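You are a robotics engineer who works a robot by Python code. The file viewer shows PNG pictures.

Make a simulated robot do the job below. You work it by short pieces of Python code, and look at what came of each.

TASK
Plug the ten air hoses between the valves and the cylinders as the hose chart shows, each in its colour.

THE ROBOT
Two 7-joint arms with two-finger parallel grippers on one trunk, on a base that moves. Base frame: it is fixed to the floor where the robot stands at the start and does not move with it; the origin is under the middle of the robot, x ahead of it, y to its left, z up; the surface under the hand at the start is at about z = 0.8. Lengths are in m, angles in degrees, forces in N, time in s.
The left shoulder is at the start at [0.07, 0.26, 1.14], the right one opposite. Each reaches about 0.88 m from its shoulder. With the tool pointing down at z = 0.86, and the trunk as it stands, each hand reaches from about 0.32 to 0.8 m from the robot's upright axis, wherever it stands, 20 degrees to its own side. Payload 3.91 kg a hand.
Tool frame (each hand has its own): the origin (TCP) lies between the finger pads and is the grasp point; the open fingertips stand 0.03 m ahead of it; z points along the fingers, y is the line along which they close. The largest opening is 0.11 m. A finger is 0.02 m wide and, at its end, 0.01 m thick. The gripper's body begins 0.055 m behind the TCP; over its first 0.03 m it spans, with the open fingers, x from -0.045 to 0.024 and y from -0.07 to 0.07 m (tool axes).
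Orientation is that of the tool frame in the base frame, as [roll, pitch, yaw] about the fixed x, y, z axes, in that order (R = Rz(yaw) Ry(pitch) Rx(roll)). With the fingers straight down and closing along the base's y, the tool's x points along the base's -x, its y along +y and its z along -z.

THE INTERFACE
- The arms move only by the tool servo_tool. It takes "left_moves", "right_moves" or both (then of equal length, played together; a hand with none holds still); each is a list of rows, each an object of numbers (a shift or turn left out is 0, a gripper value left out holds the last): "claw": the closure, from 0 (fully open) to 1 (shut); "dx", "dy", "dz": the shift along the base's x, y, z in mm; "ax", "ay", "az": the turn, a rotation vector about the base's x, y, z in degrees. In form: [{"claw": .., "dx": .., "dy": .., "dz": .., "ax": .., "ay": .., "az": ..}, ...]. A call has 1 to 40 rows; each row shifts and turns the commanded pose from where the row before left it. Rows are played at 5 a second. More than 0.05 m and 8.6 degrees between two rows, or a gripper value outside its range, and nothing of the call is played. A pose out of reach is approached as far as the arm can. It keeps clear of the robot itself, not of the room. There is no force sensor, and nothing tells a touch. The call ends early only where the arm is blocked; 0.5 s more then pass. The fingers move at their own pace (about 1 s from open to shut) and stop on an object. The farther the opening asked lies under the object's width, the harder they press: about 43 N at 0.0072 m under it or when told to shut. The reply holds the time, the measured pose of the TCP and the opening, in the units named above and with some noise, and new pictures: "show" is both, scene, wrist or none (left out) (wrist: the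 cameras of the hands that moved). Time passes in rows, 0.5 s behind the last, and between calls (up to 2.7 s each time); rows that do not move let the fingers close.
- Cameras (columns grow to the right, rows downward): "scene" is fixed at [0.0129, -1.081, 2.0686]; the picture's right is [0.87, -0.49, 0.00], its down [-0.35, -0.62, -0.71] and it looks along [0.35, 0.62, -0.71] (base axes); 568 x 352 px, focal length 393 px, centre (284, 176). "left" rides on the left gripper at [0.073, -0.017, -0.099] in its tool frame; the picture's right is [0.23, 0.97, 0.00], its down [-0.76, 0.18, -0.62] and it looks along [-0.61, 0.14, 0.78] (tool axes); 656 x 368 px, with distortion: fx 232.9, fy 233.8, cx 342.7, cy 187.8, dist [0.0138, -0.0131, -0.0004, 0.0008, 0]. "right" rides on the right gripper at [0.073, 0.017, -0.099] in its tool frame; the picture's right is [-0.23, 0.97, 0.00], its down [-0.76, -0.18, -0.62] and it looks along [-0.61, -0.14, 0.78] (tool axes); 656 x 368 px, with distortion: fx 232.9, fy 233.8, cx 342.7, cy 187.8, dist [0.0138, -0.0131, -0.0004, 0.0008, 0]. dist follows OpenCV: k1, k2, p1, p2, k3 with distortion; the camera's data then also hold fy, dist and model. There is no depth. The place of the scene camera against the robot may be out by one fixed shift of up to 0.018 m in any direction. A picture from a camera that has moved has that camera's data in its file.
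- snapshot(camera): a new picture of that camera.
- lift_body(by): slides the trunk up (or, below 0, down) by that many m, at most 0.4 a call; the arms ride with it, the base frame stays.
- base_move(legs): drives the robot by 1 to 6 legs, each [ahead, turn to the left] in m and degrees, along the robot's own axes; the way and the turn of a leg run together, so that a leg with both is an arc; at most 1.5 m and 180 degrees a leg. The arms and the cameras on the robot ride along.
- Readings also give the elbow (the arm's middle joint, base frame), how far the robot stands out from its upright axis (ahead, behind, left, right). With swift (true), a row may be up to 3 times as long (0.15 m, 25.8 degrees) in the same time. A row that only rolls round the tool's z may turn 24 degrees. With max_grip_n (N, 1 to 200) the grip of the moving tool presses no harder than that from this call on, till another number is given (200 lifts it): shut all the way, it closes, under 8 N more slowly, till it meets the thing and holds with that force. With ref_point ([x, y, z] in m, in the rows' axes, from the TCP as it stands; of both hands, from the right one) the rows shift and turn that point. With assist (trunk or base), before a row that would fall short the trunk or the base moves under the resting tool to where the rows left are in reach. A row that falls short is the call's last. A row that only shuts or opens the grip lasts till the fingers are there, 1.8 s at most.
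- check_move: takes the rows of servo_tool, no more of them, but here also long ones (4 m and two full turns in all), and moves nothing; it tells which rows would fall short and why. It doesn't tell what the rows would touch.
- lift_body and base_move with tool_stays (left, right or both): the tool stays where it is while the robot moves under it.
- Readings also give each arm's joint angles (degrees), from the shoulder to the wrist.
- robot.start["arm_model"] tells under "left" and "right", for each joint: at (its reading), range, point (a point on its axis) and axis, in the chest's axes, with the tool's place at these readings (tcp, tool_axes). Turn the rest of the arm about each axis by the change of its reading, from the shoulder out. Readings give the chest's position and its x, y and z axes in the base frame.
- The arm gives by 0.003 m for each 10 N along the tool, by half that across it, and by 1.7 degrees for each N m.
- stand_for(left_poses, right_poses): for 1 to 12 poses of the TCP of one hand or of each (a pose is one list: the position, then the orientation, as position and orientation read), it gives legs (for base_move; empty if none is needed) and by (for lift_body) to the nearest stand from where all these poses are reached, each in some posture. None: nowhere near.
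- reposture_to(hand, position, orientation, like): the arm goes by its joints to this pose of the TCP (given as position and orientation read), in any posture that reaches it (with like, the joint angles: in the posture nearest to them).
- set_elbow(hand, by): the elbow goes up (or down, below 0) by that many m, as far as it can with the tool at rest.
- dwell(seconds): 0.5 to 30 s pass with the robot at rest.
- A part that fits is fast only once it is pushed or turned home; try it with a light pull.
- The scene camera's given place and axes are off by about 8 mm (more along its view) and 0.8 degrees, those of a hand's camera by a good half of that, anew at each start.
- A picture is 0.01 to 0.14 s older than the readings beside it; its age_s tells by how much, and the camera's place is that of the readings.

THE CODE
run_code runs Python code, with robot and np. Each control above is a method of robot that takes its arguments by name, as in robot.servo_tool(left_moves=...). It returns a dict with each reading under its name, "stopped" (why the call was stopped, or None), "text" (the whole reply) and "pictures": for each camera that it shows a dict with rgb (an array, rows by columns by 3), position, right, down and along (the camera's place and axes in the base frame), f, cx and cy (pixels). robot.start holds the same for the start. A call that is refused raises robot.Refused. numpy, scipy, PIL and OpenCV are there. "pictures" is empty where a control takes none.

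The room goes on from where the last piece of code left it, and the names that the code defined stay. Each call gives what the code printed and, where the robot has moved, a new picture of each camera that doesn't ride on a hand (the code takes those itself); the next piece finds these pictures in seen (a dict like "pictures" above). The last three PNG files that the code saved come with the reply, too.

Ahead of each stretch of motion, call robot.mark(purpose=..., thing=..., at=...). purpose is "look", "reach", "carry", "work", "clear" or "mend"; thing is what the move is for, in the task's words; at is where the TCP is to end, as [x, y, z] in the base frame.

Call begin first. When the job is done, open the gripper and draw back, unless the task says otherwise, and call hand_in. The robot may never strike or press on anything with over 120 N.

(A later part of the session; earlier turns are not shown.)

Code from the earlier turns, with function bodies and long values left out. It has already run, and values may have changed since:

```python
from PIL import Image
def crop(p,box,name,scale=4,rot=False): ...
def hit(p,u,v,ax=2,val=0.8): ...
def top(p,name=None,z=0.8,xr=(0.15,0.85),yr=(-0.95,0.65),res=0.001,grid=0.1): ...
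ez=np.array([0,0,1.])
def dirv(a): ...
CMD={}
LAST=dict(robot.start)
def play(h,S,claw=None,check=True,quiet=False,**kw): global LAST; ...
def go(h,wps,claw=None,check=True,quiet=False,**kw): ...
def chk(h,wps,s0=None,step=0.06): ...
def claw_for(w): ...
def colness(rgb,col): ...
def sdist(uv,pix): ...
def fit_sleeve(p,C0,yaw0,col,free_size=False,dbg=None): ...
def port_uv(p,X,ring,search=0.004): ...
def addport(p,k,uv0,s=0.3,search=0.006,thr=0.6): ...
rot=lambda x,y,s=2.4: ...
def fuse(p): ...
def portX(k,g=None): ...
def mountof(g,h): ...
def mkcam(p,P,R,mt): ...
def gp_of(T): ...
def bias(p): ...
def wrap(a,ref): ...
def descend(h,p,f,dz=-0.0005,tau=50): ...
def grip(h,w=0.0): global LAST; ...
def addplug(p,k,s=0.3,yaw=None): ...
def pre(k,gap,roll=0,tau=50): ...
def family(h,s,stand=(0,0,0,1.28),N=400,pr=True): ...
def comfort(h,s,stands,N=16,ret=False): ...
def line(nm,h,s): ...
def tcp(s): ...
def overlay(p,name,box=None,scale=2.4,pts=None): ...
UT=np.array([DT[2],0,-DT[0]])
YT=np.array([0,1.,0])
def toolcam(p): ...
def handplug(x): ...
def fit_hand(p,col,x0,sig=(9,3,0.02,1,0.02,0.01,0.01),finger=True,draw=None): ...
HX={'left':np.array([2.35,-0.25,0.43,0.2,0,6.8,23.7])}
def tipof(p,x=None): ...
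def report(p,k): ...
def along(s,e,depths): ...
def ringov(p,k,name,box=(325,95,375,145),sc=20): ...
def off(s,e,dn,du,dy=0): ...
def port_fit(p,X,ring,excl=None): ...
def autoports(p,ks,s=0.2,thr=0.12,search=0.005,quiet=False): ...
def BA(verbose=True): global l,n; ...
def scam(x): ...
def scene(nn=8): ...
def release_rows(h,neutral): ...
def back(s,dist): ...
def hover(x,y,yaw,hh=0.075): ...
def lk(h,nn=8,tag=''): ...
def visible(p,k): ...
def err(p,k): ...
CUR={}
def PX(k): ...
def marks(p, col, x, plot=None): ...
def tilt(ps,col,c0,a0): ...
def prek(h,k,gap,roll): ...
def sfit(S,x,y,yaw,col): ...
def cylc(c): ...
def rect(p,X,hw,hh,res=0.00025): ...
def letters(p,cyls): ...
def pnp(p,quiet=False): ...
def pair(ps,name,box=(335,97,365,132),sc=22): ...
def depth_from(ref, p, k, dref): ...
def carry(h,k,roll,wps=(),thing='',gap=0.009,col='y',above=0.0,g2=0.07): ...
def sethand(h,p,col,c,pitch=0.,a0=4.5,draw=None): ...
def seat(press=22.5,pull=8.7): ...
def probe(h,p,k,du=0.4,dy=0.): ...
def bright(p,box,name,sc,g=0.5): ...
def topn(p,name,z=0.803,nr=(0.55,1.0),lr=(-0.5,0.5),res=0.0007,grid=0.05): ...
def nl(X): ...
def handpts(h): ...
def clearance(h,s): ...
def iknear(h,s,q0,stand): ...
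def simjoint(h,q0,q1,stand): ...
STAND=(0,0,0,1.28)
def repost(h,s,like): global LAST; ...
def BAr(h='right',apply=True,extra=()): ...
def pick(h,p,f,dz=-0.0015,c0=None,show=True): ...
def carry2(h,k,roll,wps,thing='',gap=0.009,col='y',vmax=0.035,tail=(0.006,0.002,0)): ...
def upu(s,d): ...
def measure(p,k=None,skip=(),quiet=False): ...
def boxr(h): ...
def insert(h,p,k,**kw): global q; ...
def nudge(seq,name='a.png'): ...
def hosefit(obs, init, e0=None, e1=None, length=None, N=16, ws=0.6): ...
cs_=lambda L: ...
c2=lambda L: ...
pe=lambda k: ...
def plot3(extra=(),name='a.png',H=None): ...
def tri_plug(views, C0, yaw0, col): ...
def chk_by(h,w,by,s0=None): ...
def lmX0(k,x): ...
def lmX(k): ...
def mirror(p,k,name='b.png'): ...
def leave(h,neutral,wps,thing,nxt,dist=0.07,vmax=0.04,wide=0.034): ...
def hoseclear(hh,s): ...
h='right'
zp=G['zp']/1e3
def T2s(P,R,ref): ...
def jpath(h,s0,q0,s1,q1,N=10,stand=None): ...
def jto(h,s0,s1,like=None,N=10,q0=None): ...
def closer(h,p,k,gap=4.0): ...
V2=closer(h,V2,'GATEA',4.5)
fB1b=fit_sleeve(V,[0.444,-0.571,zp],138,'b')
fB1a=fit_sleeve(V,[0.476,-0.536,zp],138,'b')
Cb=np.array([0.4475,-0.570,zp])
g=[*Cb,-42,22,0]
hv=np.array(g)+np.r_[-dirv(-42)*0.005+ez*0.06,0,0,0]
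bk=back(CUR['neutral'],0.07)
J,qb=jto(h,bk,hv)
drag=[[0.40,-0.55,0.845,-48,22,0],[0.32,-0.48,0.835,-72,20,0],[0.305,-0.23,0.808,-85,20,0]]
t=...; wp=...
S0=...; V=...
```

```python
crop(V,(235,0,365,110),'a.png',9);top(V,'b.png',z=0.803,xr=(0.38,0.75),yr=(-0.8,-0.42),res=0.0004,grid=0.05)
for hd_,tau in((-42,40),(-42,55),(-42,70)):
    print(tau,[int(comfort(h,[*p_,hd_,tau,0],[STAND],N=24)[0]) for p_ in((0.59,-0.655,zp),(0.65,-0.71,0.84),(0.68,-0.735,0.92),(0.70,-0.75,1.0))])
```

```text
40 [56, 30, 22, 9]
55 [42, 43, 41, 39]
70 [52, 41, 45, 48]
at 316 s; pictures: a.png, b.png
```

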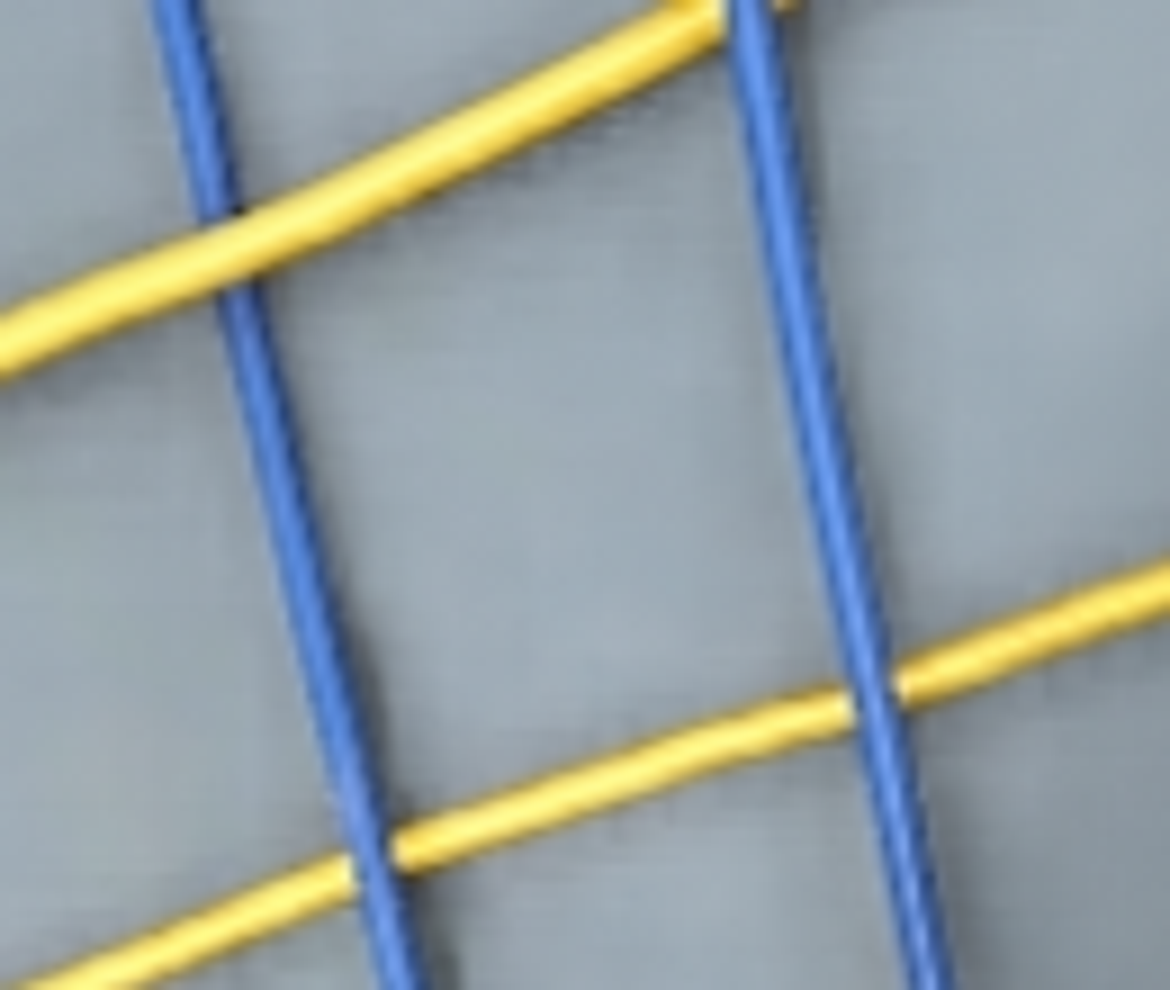

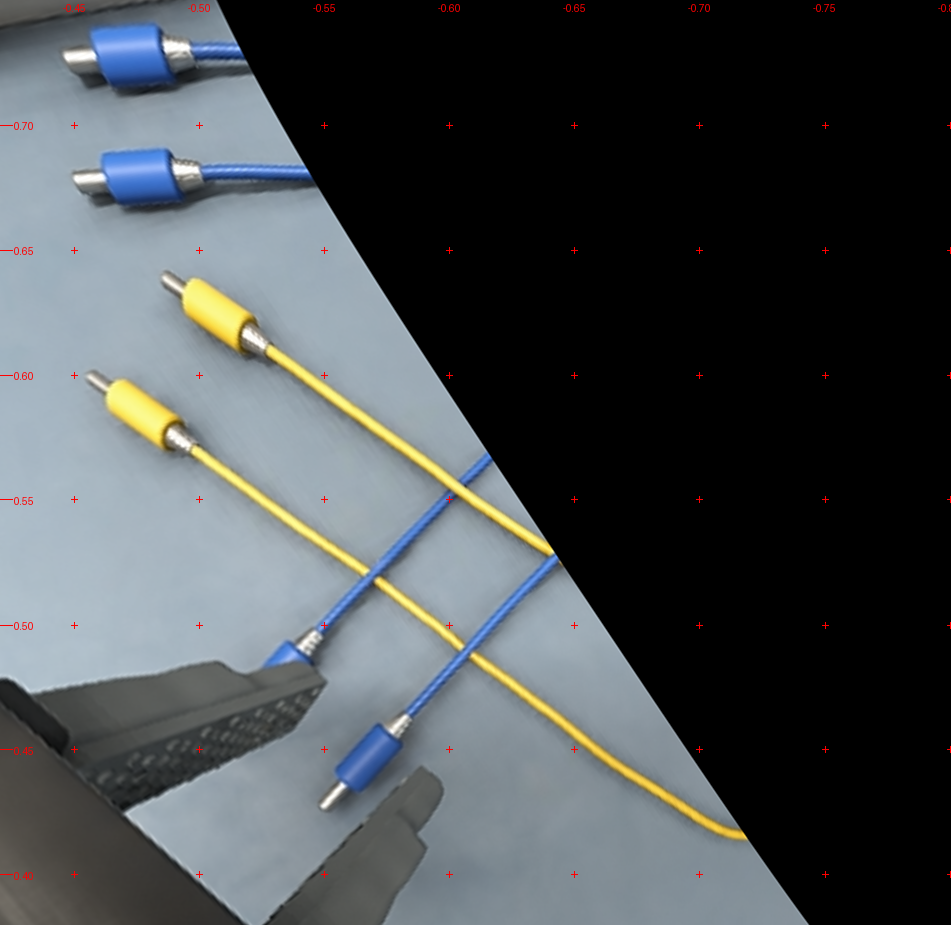

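```python
g=[0.594,-0.640,zp-0.0018,-42,50,0]
hv=np.array(g)+np.r_[-dirv(-42)*0.012+ez*0.055,0,0,0]
pull=[[0.625,-0.668,0.825,-42,52,0],[0.66,-0.70,0.86,-42,58,0],[0.685,-0.722,0.93,-42,68,0]]
t=chk(h,[hv,g]+pull,step=0.03);print(t)
if 'every row' in t:
    robot.mark(purpose='reach',thing='blue hose for valve 4A, past where it runs under the yellow hose',at=tcp(g))
    go(h,[hv],claw_for(0.026));V=lk(h);overlay(V,'a.png',scale=2);top(V,'b.png',z=0.802,xr=(0.5,0.8),yr=(-0.85,-0.52),res=0.0004,grid=0.05)
```

```text
every row is in reach
right t 317.6 err mm [-0.  -1.5 -0.5] deg [-0.14  0.13  0.07] open 0.0264 q [ 48  65 -75  84 -22 -50 -59] elb [ 0.21 -0.59  1.16] chest [0.0003, -0.0002, 1.2816] stop None
at 318 s; pictures: scene, a.png, b.png
```

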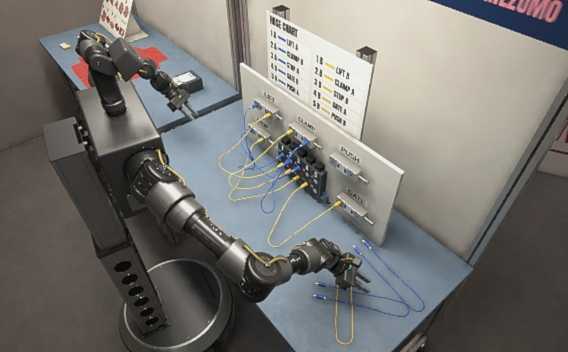

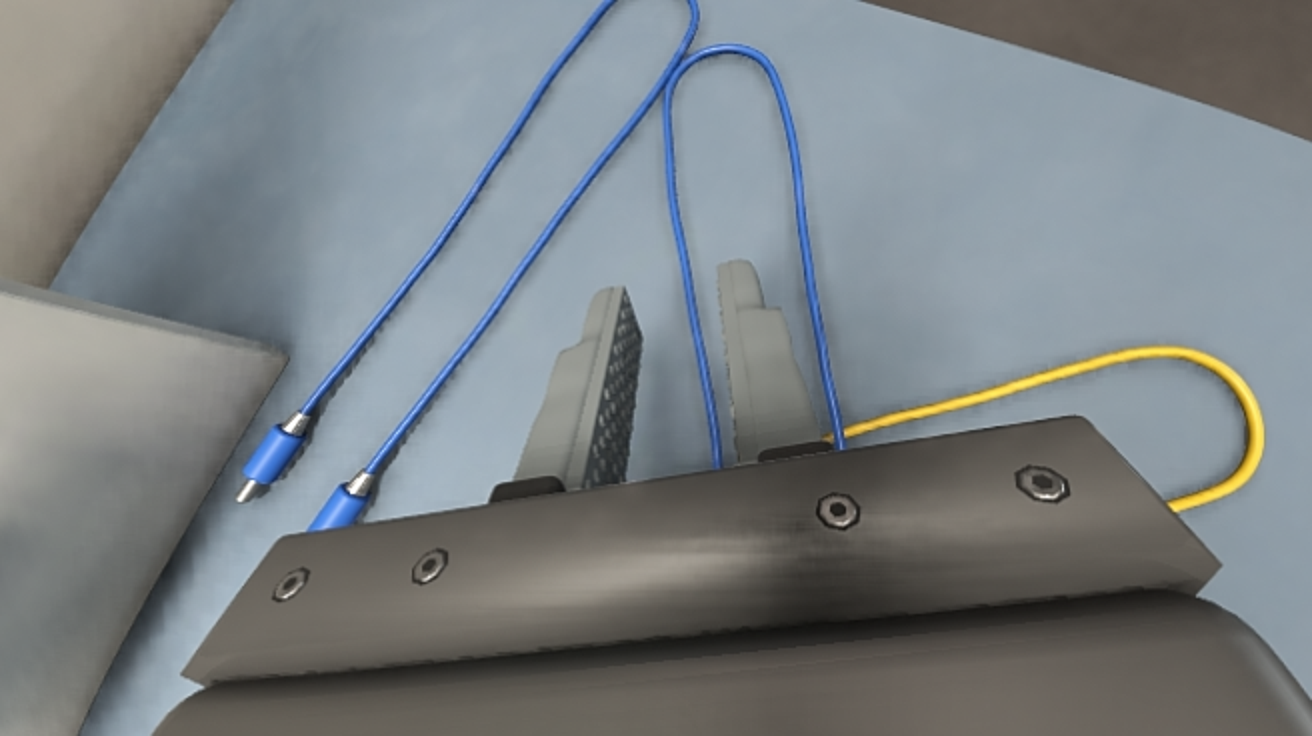

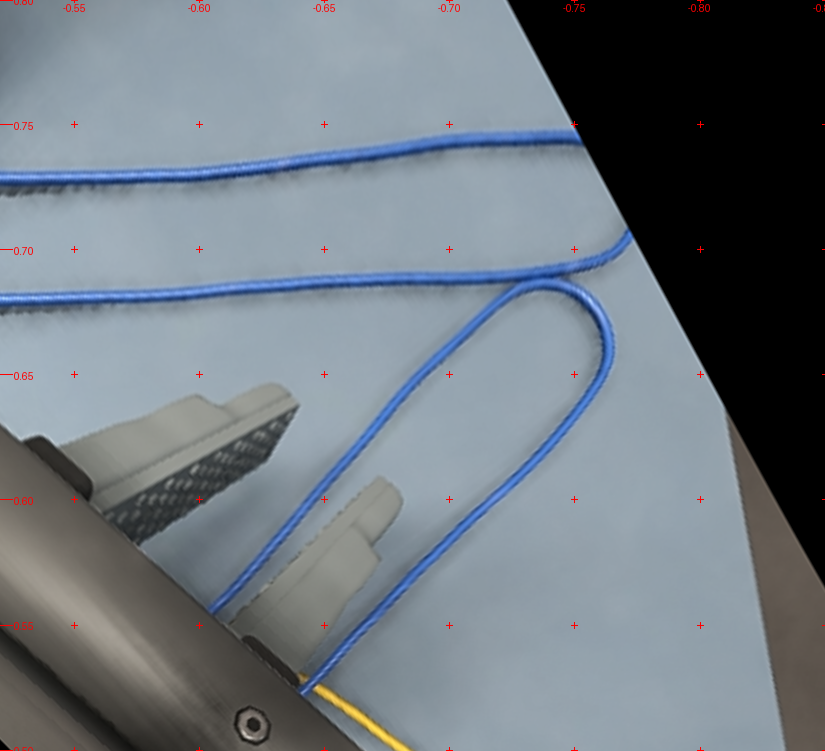

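```python
g=[0.594,-0.639,zp-0.0018,-41,50,0]
go(h,[np.array(g)+[0,0,0.012,0,0,0],g],vmax=0.025);grip(h)
if 0.001<LAST['right_opening']<0.006:
    pull=[[0.612,-0.655,0.828,-41,51,0],[0.658,-0.695,0.862,-41,56,0],[0.687,-0.72,0.93,-41,66,0]]
    robot.mark(purpose='work',thing='blue hose for valve 4A, out from under the yellow hose',at=tcp(pull[-1]))
    go(h,pull,vmax=0.022)
    S0=scene();crop(S0,(280,200,460,352),'a.png',7);V=lk(h);overlay(V,'b.png',scale=2)
```

```text
right t 319.0 err mm [ 1.8 -1.2  2.8] deg [-0.18 -0.11 -0.38] open 0.0263 q [ 45  60 -79  72 -12 -44 -64] elb [ 0.23 -0.57  1.13] chest [0.0, 0.0011, 1.2809] stop None
right t 319.8 err mm [ 0.6 -1.3  1.6] deg [-0.26 -0.3   0.2 ] open 0.0011 q [ 45  60 -79  73 -11 -43 -65] elb [ 0.23 -0.57  1.13] chest [-0.0001, 0.001, 1.2808] stop None
right t 322.6 err mm [ 2.8 -2.3  0.4] deg [-0.22  0.06 -0.26] open 0.0008 q [ 56  57 -80  57  -1 -37 -78] elb [ 0.26 -0.56  1.16] chest [0.0011, -0.0004, 1.2805] stop None
at 323 s; pictures: scene, a.png, b.png
```

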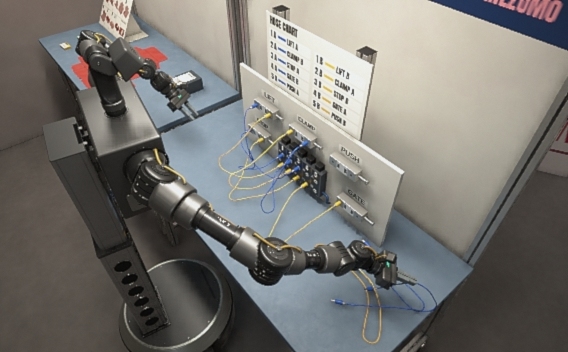

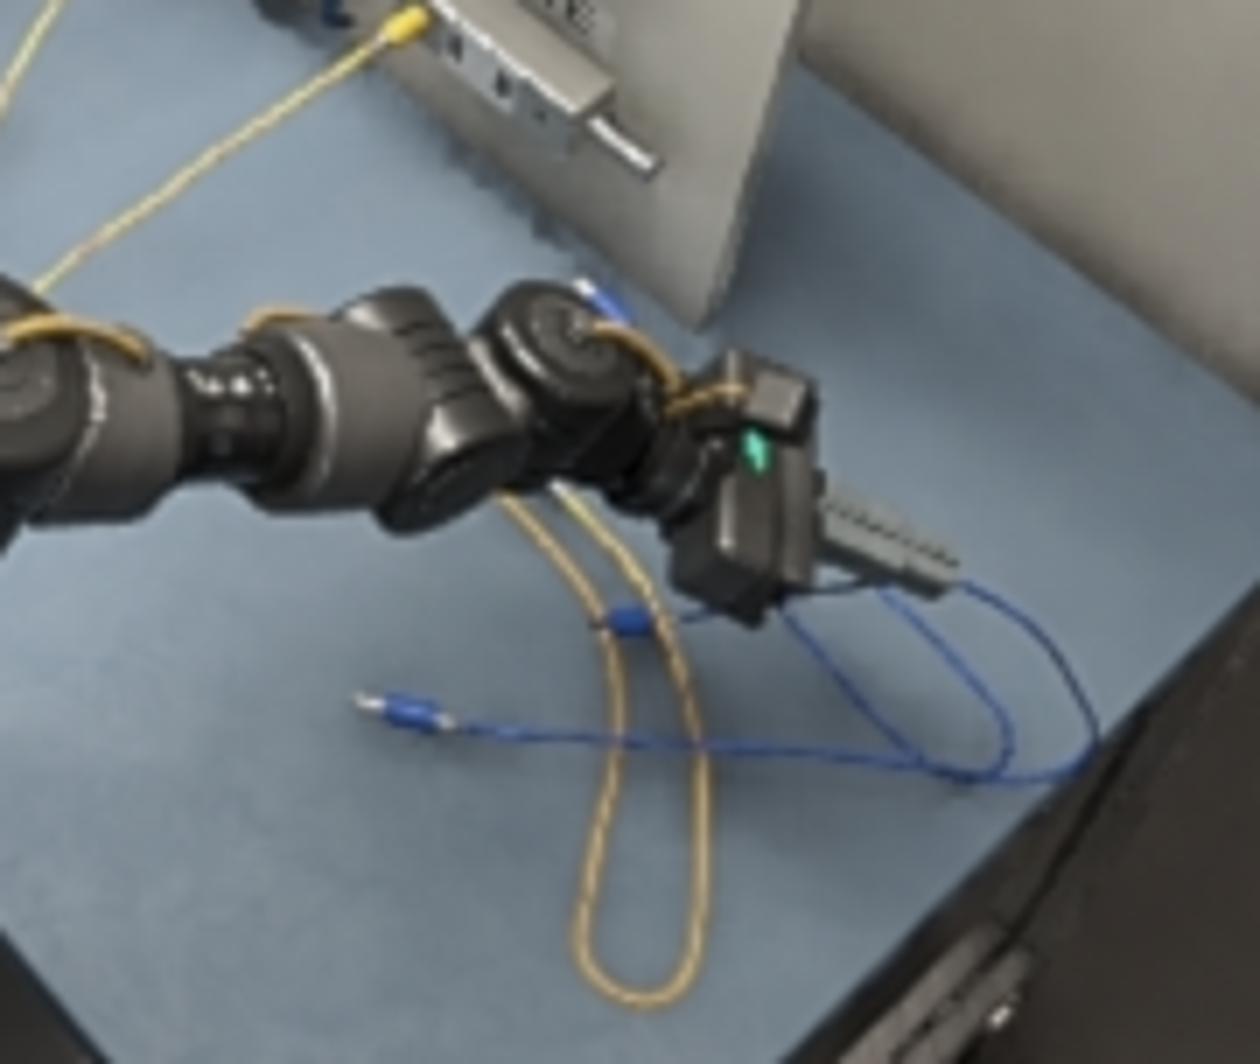

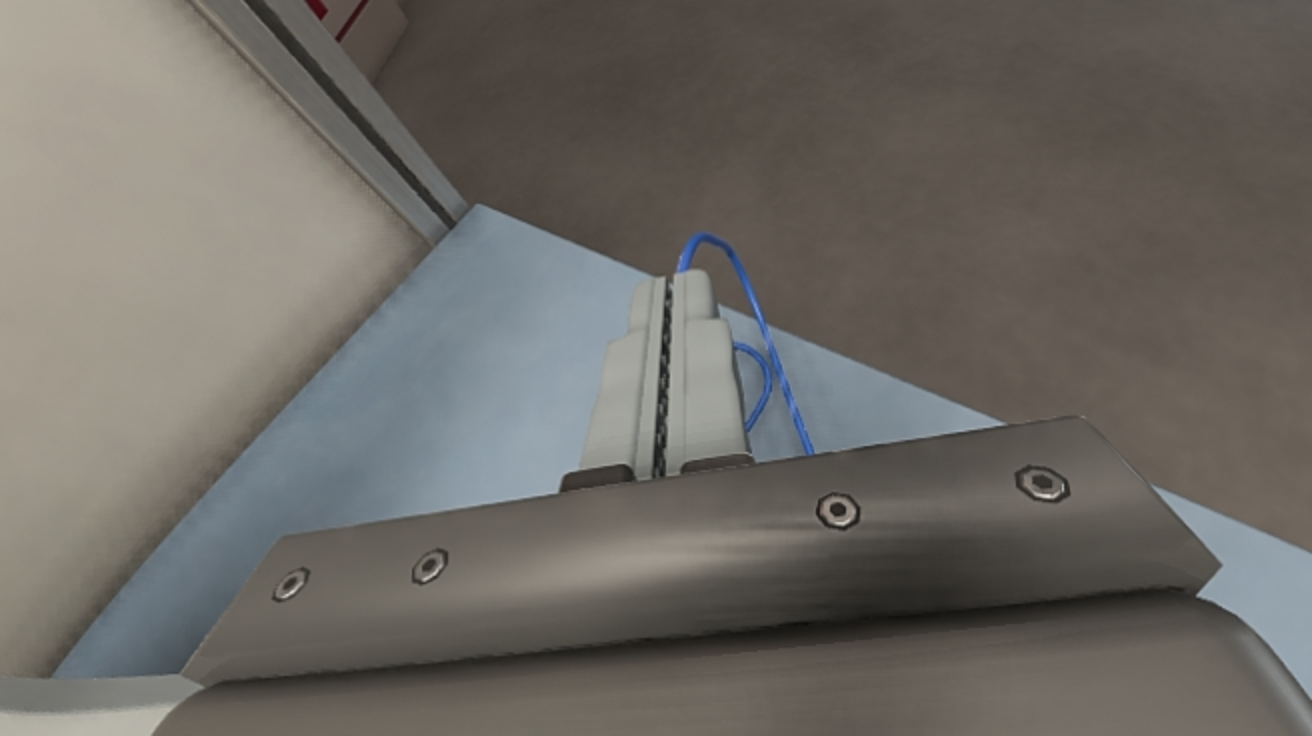

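```python
S0=scene(16);crop(S0,(335,262,405,322),'a.png',16)
uv=cs2=(np.array([628,622.])+0.5)/7-0.5+[280,200]
for z in(0.81,0.83,0.85,0.87,0.89):
    X=hit(S0,uv[0],uv[1],2,z);print(z,X.round(3),np.linalg.norm(X-CMD[h][:3]).round(3))
for tau in(70,90,105):
    print(tau,[int(comfort(h,[*p_,-41,tau,0],[STAND],N=24)[0]) for p_ in((0.70,-0.73,0.98),(0.72,-0.75,1.0),(0.70,-0.73,1.05),(0.66,-0.70,1.1))])
```

```text
0.81 [ 0.613 -0.633  0.81 ] 0.166
0.83 [ 0.603 -0.64   0.83 ] 0.153
0.85 [ 0.594 -0.647  0.85 ] 0.143
0.87 [ 0.584 -0.654  0.87 ] 0.136
0.89 [ 0.574 -0.662  0.89 ] 0.133
70 [49, 41, 46, 37]
90 [38, 33, 52, 43]
105 [21, 2, 35, 33]
at 323 s; pictures: a.png
```

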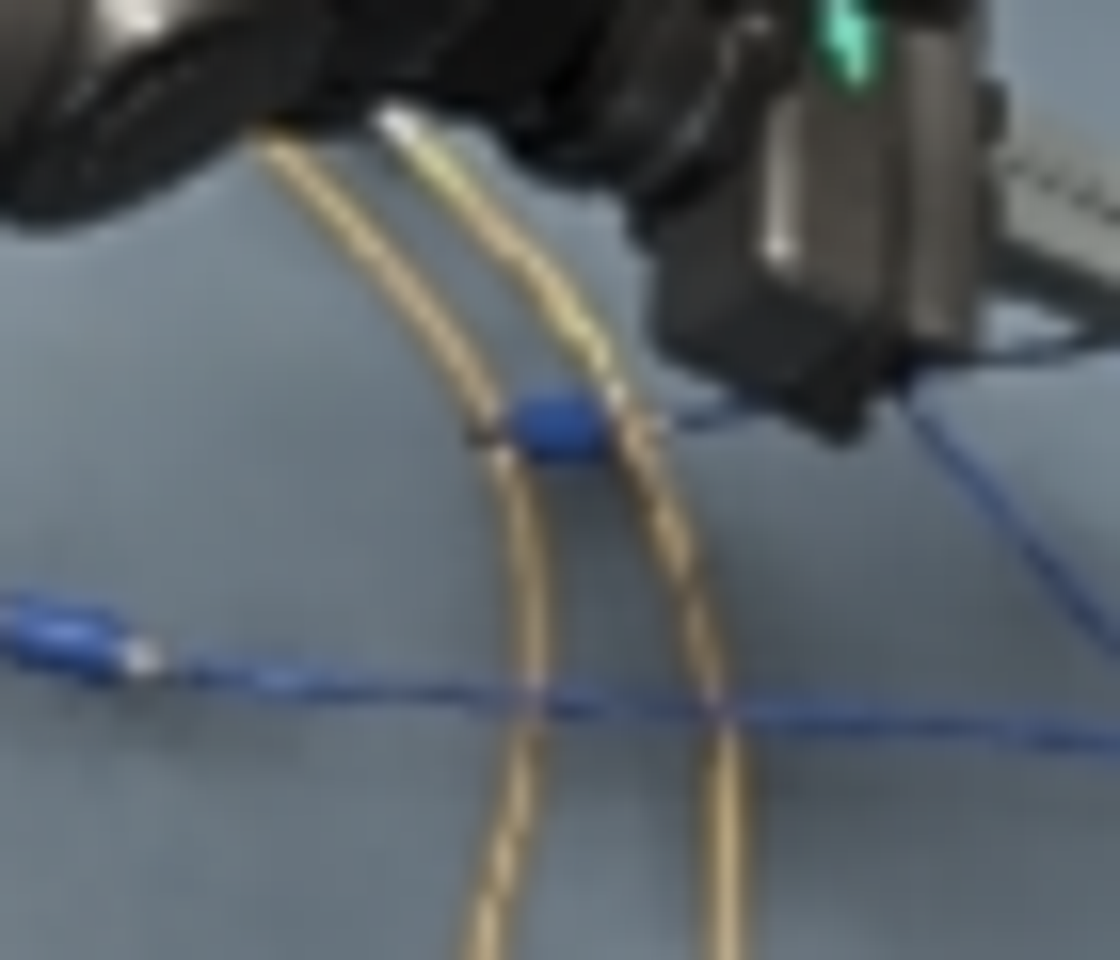

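```python
e_=[0.705,-0.735,1.035,-41,100,0]
robot.mark(purpose='work',thing='blue hose for valve 4A, out from under the yellow hose',at=tcp(e_))
go(h,[e_],vmax=0.03)
S0=scene();crop(S0,(280,190,470,352),'a.png',7)
```

```text
right t 325.1 err mm [ 1.1 -2.2 -1.9] deg [-0.13 -0.15  0.  ] open 0.0005 q [ 56  50 -97  42  44 -38 -88] elb [ 0.29 -0.53  1.13] chest [0.0002, -0.0004, 1.2791] stop None
at 326 s; pictures: scene, a.png
```

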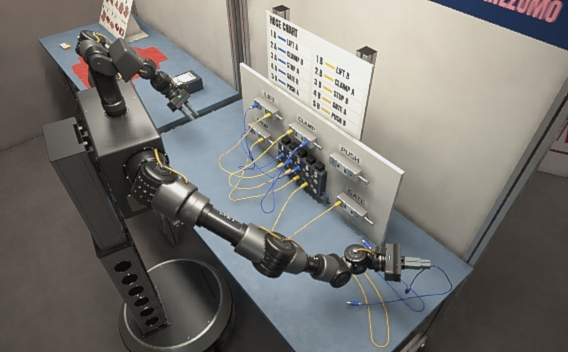

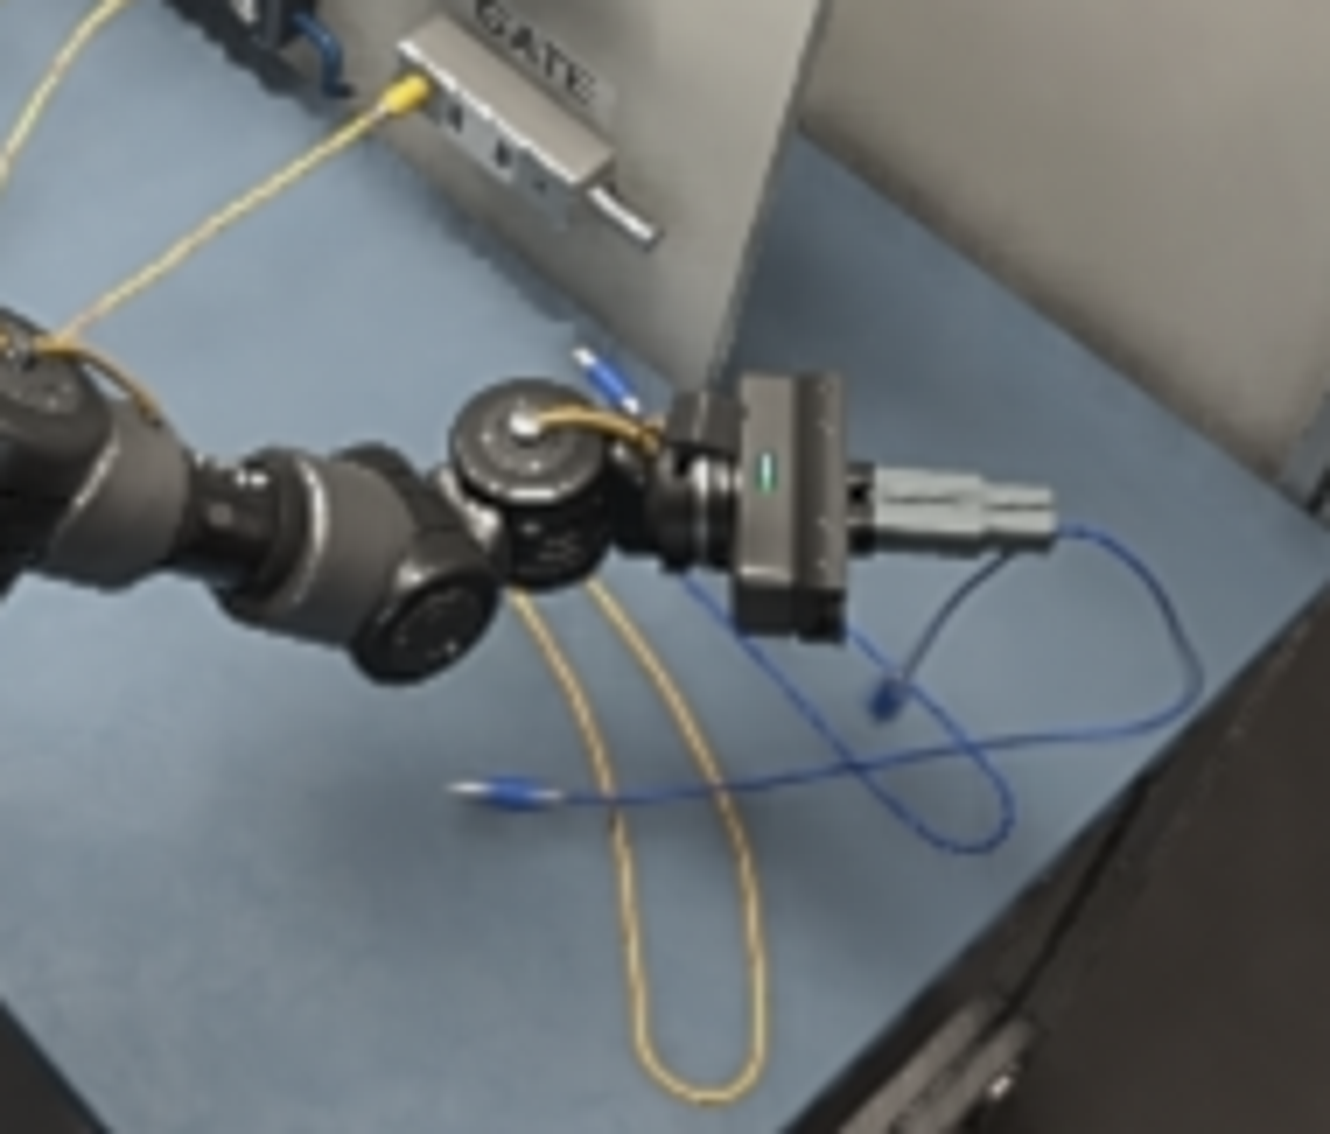

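```python
e_=[0.315,-0.365,0.811,-90,22,0]
w=[[0.58,-0.72,1.08,-50,78,0],[0.42,-0.66,1.0,-65,45,0],[0.325,-0.49,0.885,-82,25,0],e_]
t=chk(h,w,step=0.04);print(t)
if 'every row' in t:
    robot.mark(purpose='carry',thing='blue hose for valve 4A, to where its plug can be gripped',at=tcp(e_))
    go(h,w,vmax=0.03)
    S0=scene();top(S0,'a.png',z=0.806,xr=(0.15,0.8),yr=(-0.9,0.1),res=0.0008,grid=0.05);V=lk(h);overlay(V,'b.png',scale=2)
```

```text
every row is in reach
right t 332.0 err mm [ 0.6 -0.3 -0.7] deg [-0.1  -0.28  0.01] open 0.0 q [  82   32 -135  127  -77  -32  100] elb [ 0.39 -0.44  1.21] chest [0.0003, 0.0008, 1.2787] stop None
at 335 s; pictures: scene, a.png, b.png
```

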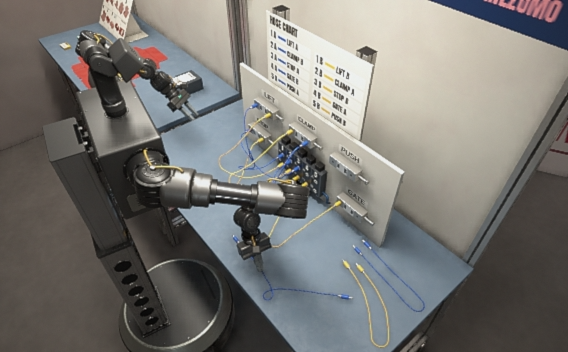

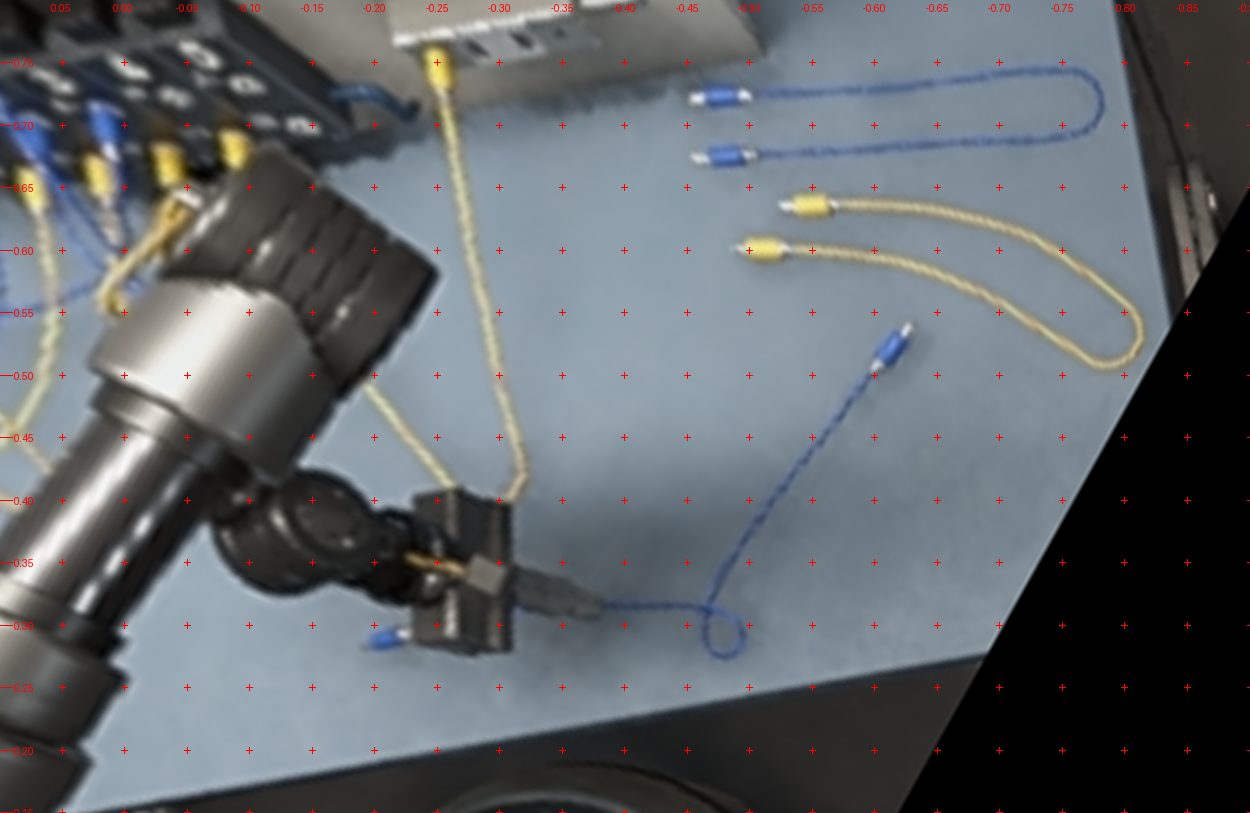

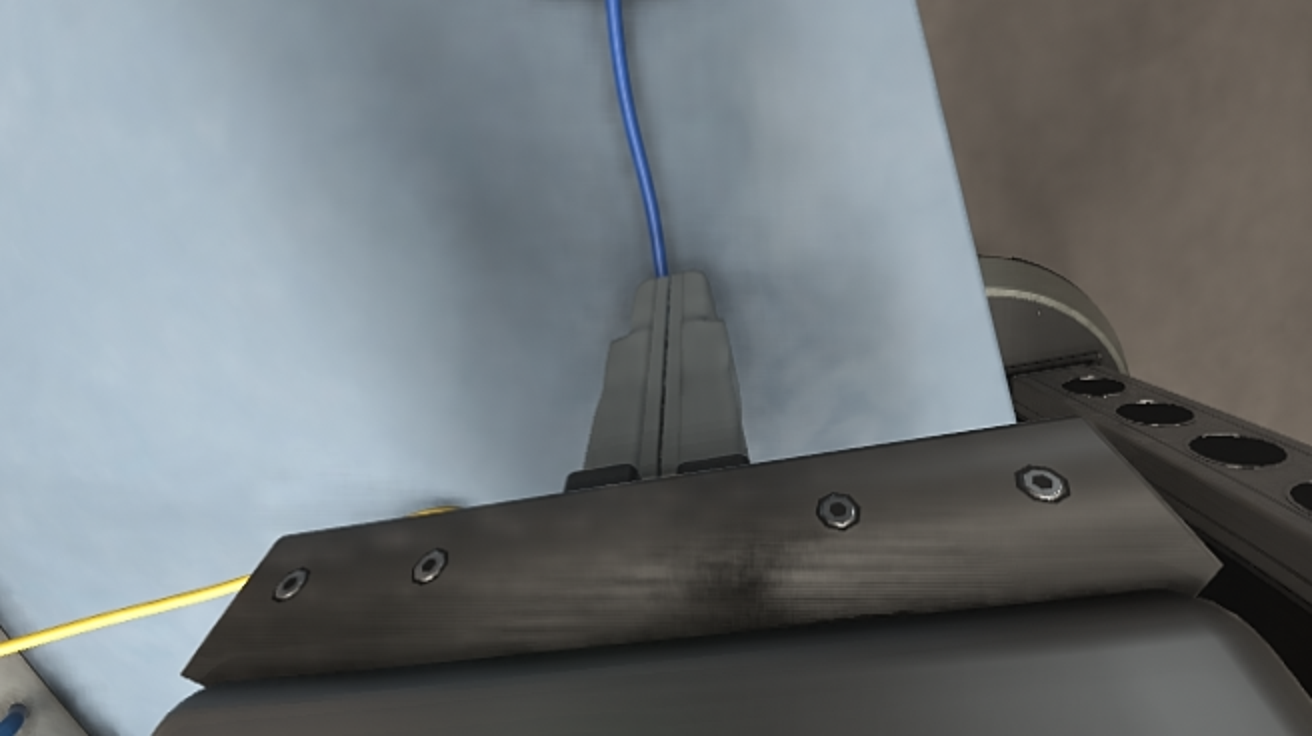

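```python
s=CMD[h].copy();C0=sfit(S0,0.29,-0.205,100,'b');print(C0)
up=s+[0.01,-0.01,0.05,8,0,0];hv=hover(C0[0],C0[1],100,0.07)
J,qb=jto(h,up,hv,[72,58,-122,112,-20,20,-138],N=12);print(qb.round());print(J.round(2))
for wp in ([up]+list(J[2::2]),[up,[0.36,-0.36,0.88,-30,18,10],[0.35,-0.29,0.89,40,28,10],hv]):
    t=chk(h,wp+[[*C0,100,50,0]],step=0.04);print(t)
```

```text
[ 0.2888 -0.2066  0.806 ]
[  76.   66. -124.  124.  -22.   12. -146.]
[[  0.32  -0.38   0.86 -82.    22.     0.  ]
 [  0.3   -0.36   0.85 -69.51  15.87  -8.92]
 [  0.28  -0.35   0.84 -55.03   6.56 -13.85]
 [  0.26  -0.34   0.84 -39.47  -3.88 -13.64]
 [  0.25  -0.32   0.83 -24.46 -12.73  -8.31]
 [  0.24  -0.3    0.83 -10.73 -17.9    0.85]
 [  0.24  -0.29   0.83   2.5  -18.3   11.95]
 [  0.24  -0.27   0.83  17.03 -13.12  22.81]
 [  0.24  -0.26   0.84  34.72  -1.74  30.76]
 [  0.25  -0.24   0.85  55.27  14.52  32.87]
 [  0.26  -0.23   0.85  74.74  30.86  27.54]
 [  0.28  -0.23   0.86  89.6   42.95  15.84]
 [  0.29  -0.22   0.88 100.    50.     0.  ]]
every row is in reach
every row is in reach
at 335 s; pictures: scene
```

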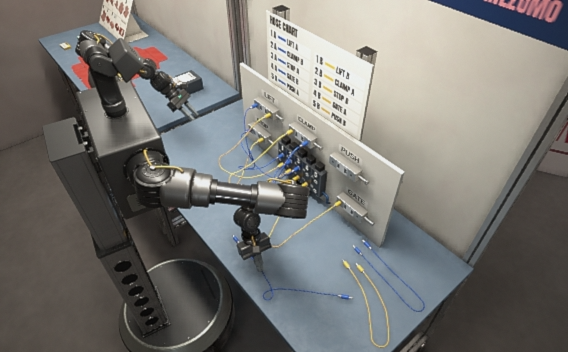

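```python
robot.mark(purpose='clear',thing='blue hose for valve 4A',at=tcp(up))
play(h,np.array([s]),[claw_for(0.034)],quiet=True)
robot.mark(purpose='reach',thing='blue hose plug for valve 4A',at=tcp([*C0,100,50,0]))
if go(h,wp,claw_for(0.034)):
    V=lk(h);f=fit_sleeve(V,C0,100,'b');f['col']='b';print(f);overlay(V,'a.png',scale=2)
    print(chk(h,[[*f['C'],f['yaw'],50,0]],step=0.02))
```

```text
right t 341.4 err mm [ 0.8 -2.1 -1.5] deg [0.17 0.16 0.05] open 0.0342 q [  68   68 -114  123  -26   12 -147] elb [ 0.23 -0.6   1.2 ] chest [0.0006, 0.0004, 1.282] stop None
{'C': array([ 0.294, -0.211,  0.806]), 'yaw': np.float64(103.71244661577722), 'r': np.float64(0.006765083432406464), 'ln': np.float64(0.022774432841486038), 'uv': array([355.9261, 170.2669]), 'rms': np.float64(0.10251540295174948), 'col': 'b'}
every row is in reach
at 341 s; pictures: scene, a.png
```

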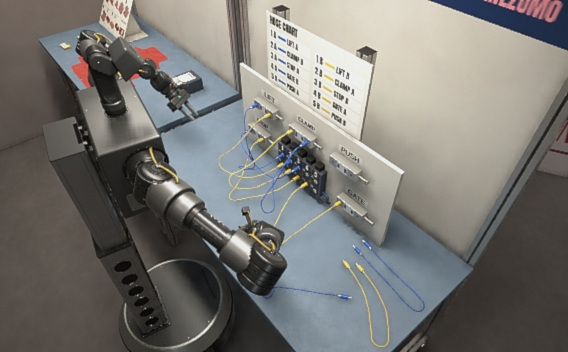

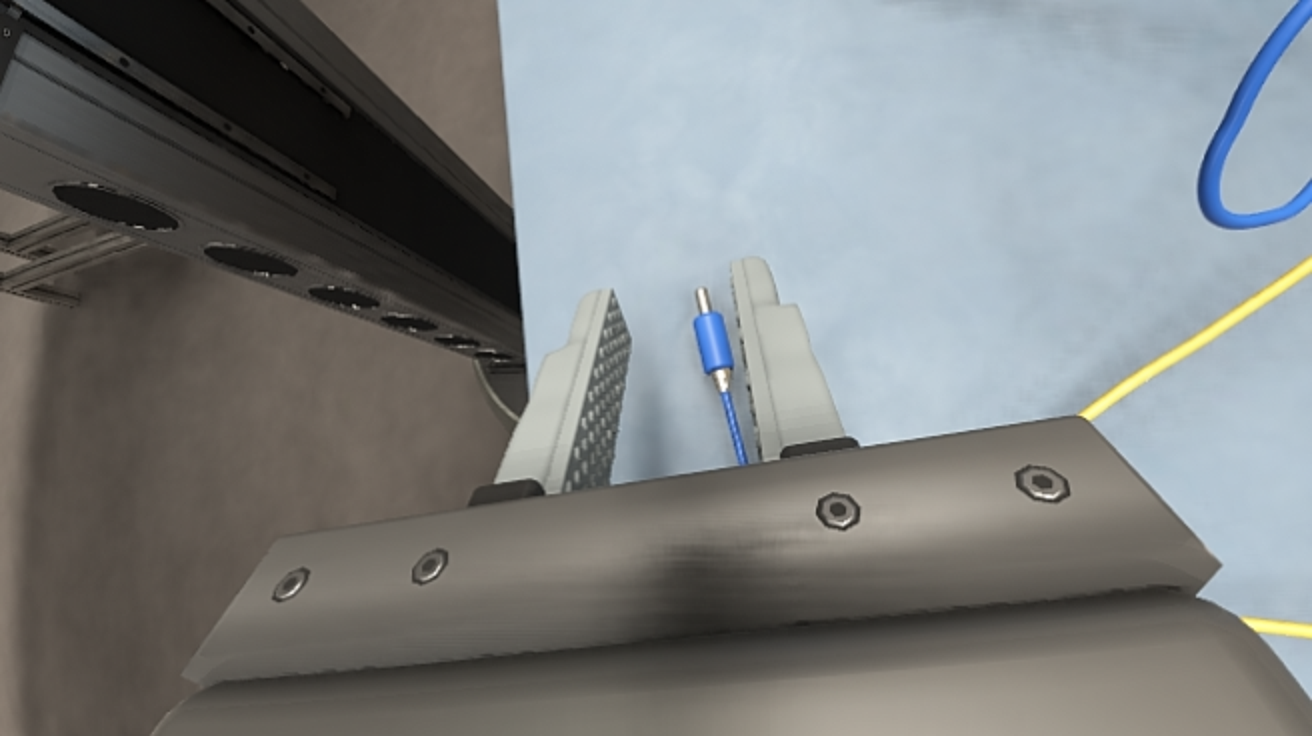

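```python
Va,Vb=pick(h,V,f);Image.open('a.png').save('c.png')
x=HX[h]
if abs(x[4])<2.5 and 3.6<x[0]<8 and abs(x[3])<2 and LAST['right_opening']>0.011:
    rl=40
    w=[[0.33,-0.245,0.885,90,50,0],[0.46,-0.26,0.955,50,50,22],upu(prek(h,'4A',0.075,rl),0.055),upu(prek(h,'4A',0.028,rl),0.012)]
    V2=carry2(h,'4A',rl,w,'blue hose plug to valve 4A',col='b')
    if V2: mirror(V2,'4A')
```

```text
right t 343.1 err mm [ 0.4 -1.6  1.1] deg [ 0.16 -0.23 -0.02] open 0.034 q [  63   60 -118  113  -21   14 -154] elb [ 0.26 -0.57  1.17] chest [-0.0005, 0.0005, 1.2778] stop None
right t 343.8 err mm [ 2.7 -0.6  2.3] deg [ 0.32 -0.05 -0.17] open 0.0125 q [  63   60 -118  112  -21   15 -154] elb [ 0.26 -0.57  1.17] chest [-0.0007, 0.0006, 1.2777] stop None
from readings [ 4.42 -1.08 -1.01]
tilt [-1.04 -0.01] a [4.28 5.01]
hand [ 4.89  0.02 -0.29  0.01 -0.52  6.96 23.86] 0.061
right t 348.4 err mm [ 1.3 -1.  -1.4] deg [ 0.04 -0.19  0.28] open 0.0126 q [ 64  46 -98 104   0 -25 -57] elb [ 0.33 -0.51  1.15] chest [0.0011, 0.0, 1.281] stop None
157 ['4A[-1.7  0.9]q0.14r3.70', '5A[-2.5  1.6]q0.07r3.71', '5B[-2.3  1.1]q0.09r3.75']
   pnp e [ 0.27 -1.24 -0.35 -0.06 -0.01 -0.01] n 3 rms 0.34 sd_u 0.25
hand [ 4.58 -0.07 -0.29 -0.47 -0.52  6.94 24.22] 0.079
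4A port-tip n 7.45 u -1.09 y -2.36 | axis l 0.60 z 0.56
at 348 s; pictures: scene, c.png, a.png, b.png
```

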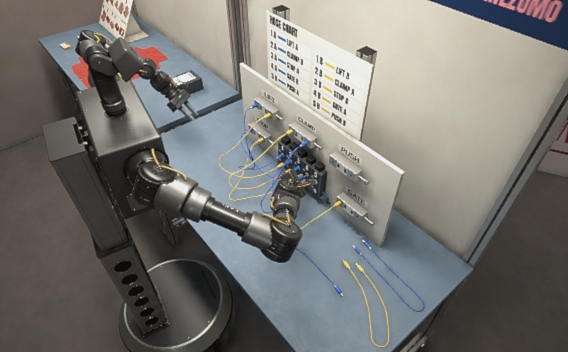

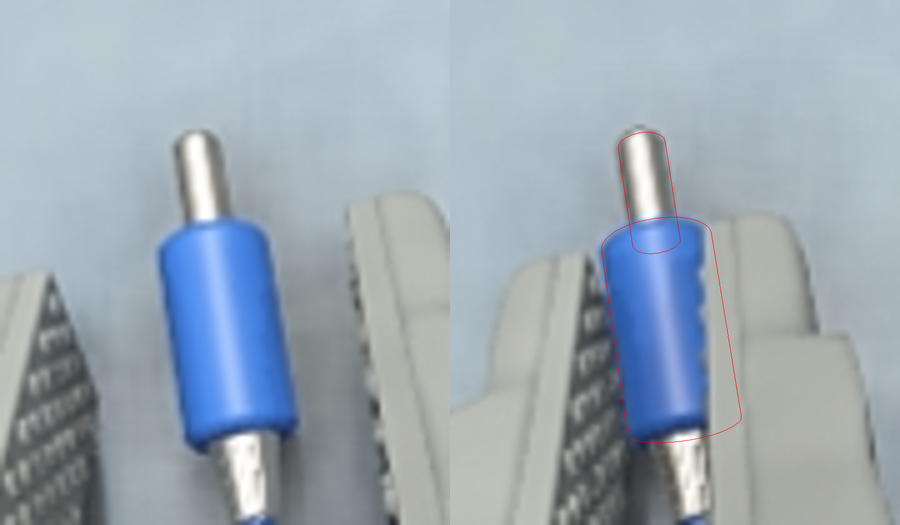

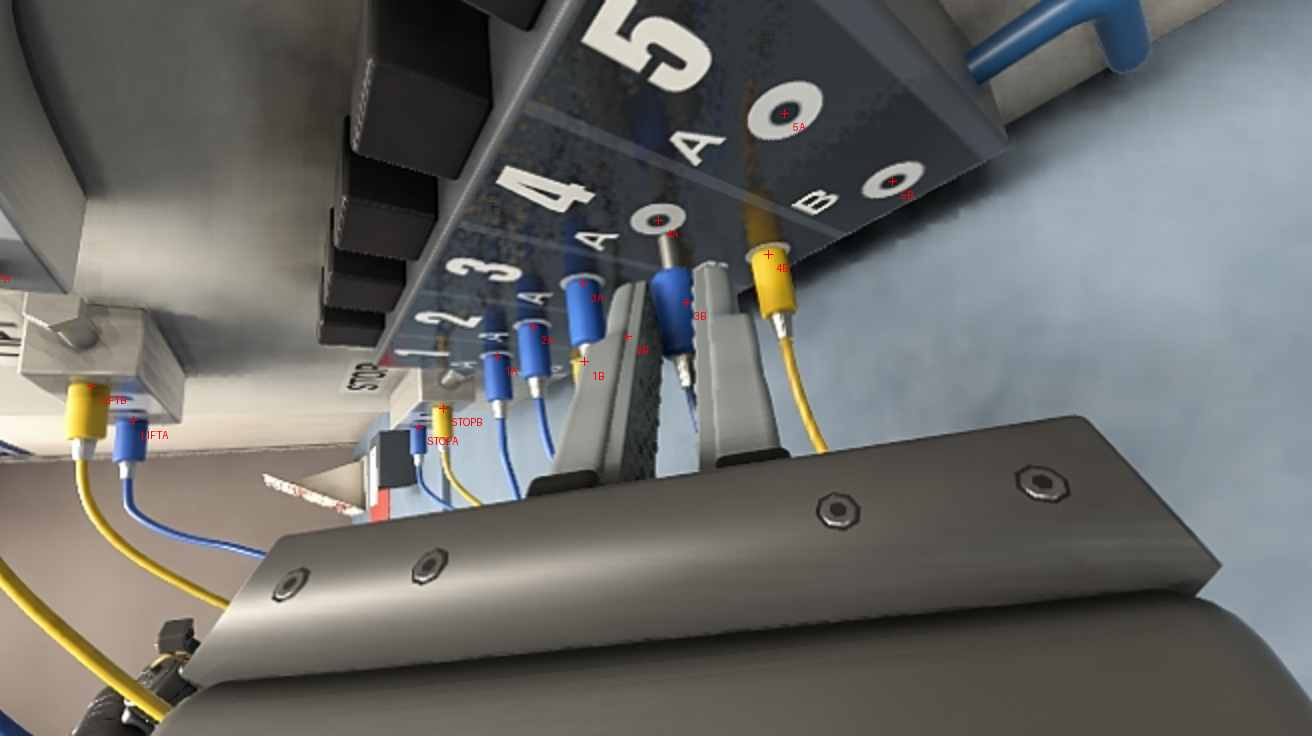

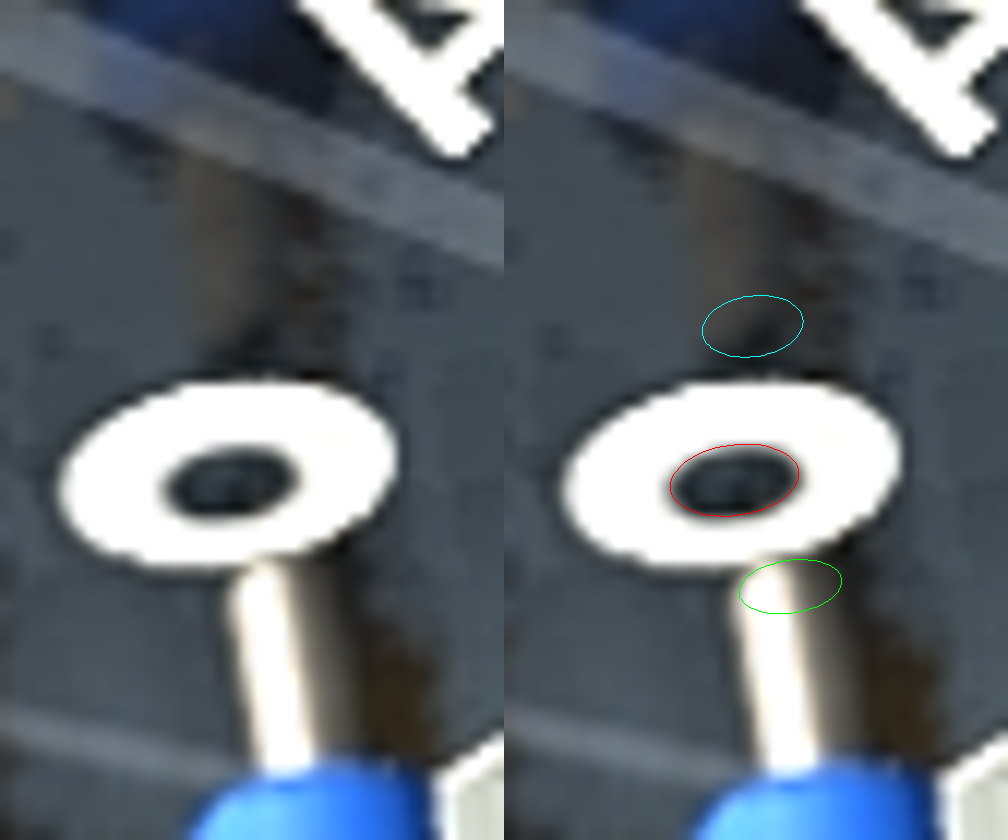

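```python
V2=lk(h,8,'pre 4A');measure(V2,quiet=True);e=err(V2,'4A')
V2=closer(h,V2,'4A',4.5)
R_=V2['Tb'][1];e=err(V2,'4A')*1e3
if np.hypot(e@R_@UT,e@R_@YT)<1.3: insert(h,V2,'4A',du=0.25,dy=0.1)
S0=scene();top(S0,'a.png',z=0.806,xr=(0.15,0.8),yr=(-0.9,0.1),res=0.0008,grid=0.05)
```

```text
pnp e [ 0.27 -1.24 -0.35 -0.06 -0.01 -0.01] n 3 rms 0.34 sd_u 0.25
4A port-tip n 7.45 u -1.09 y -2.36 | axis l 0.60 z 0.56
4A port-tip n 7.45 u -1.09 y -2.36 | axis l 0.60 z 0.56
right t 349.0 err mm [ 1.  -2.  -1.1] deg [ 0.06 -0.32  0.24] open 0.0126 q [ 64  45 -97 104   0 -26 -57] elb [ 0.33 -0.51  1.15] chest [0.0012, 0.0001, 1.281] stop None
   pnp e [ 0.41 -0.93 -0.34 -0.02 -0.02 -0.01] n 2 rms 0.23 sd_u 0.36
4A port-tip n 5.38 u -0.74 y 0.23 | axis l 0.62 z 0.63
4A port-tip n 5.38 u -0.74 y 0.23 | axis l 0.62 z 0.63
4A port-tip n 5.38 u -0.74 y 0.23 | axis l 0.62 z 0.63
right t 350.5 err mm [ 0.1 -2.   0.6] deg [ 0.11 -0.23  0.44] open 0.0126 q [ 64  44 -97 102  -1 -24 -56] elb [ 0.33 -0.5   1.15] chest [-0.0002, 0.0001, 1.2809] stop None
   pnp e [-0.31 -0.79 -0.   -0.04 -0.01 -0.01] n 2 rms 0.33 sd_u 0.41
4A port-tip n -3.22 u -0.41 y 0.01 | axis l 0.77 z 0.56
   pnp e [-0.49 -1.1  -0.26 -0.02  0.01 -0.01] n 2 rms 0.19 sd_u 0.45
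4A port-tip n -13.07 u -0.19 y 0.05 | axis l 0.67 z 0.20
right t 352.8 err mm [ 5.5 -0.2 -0.1] deg [ 0.04 -0.19 -0.22] open 0.0125 q [ 66  43 -98 101  -1 -24 -55] elb [ 0.34 -0.5   1.15] chest [0.0011, 0.0015, 1.2779] stop None
   pnp e [-0.09 -1.69 -0.25 -0.03 -0.01 -0.01] n 2 rms 0.25 sd_u 0.44
4A port-tip n -13.08 u -0.14 y 0.03 | axis l 0.14 z 0.50
depth pressed 13.07 pulled 13.08 HOLDS
at 353 s; pictures: scene, b.png, c.png, a.png
```

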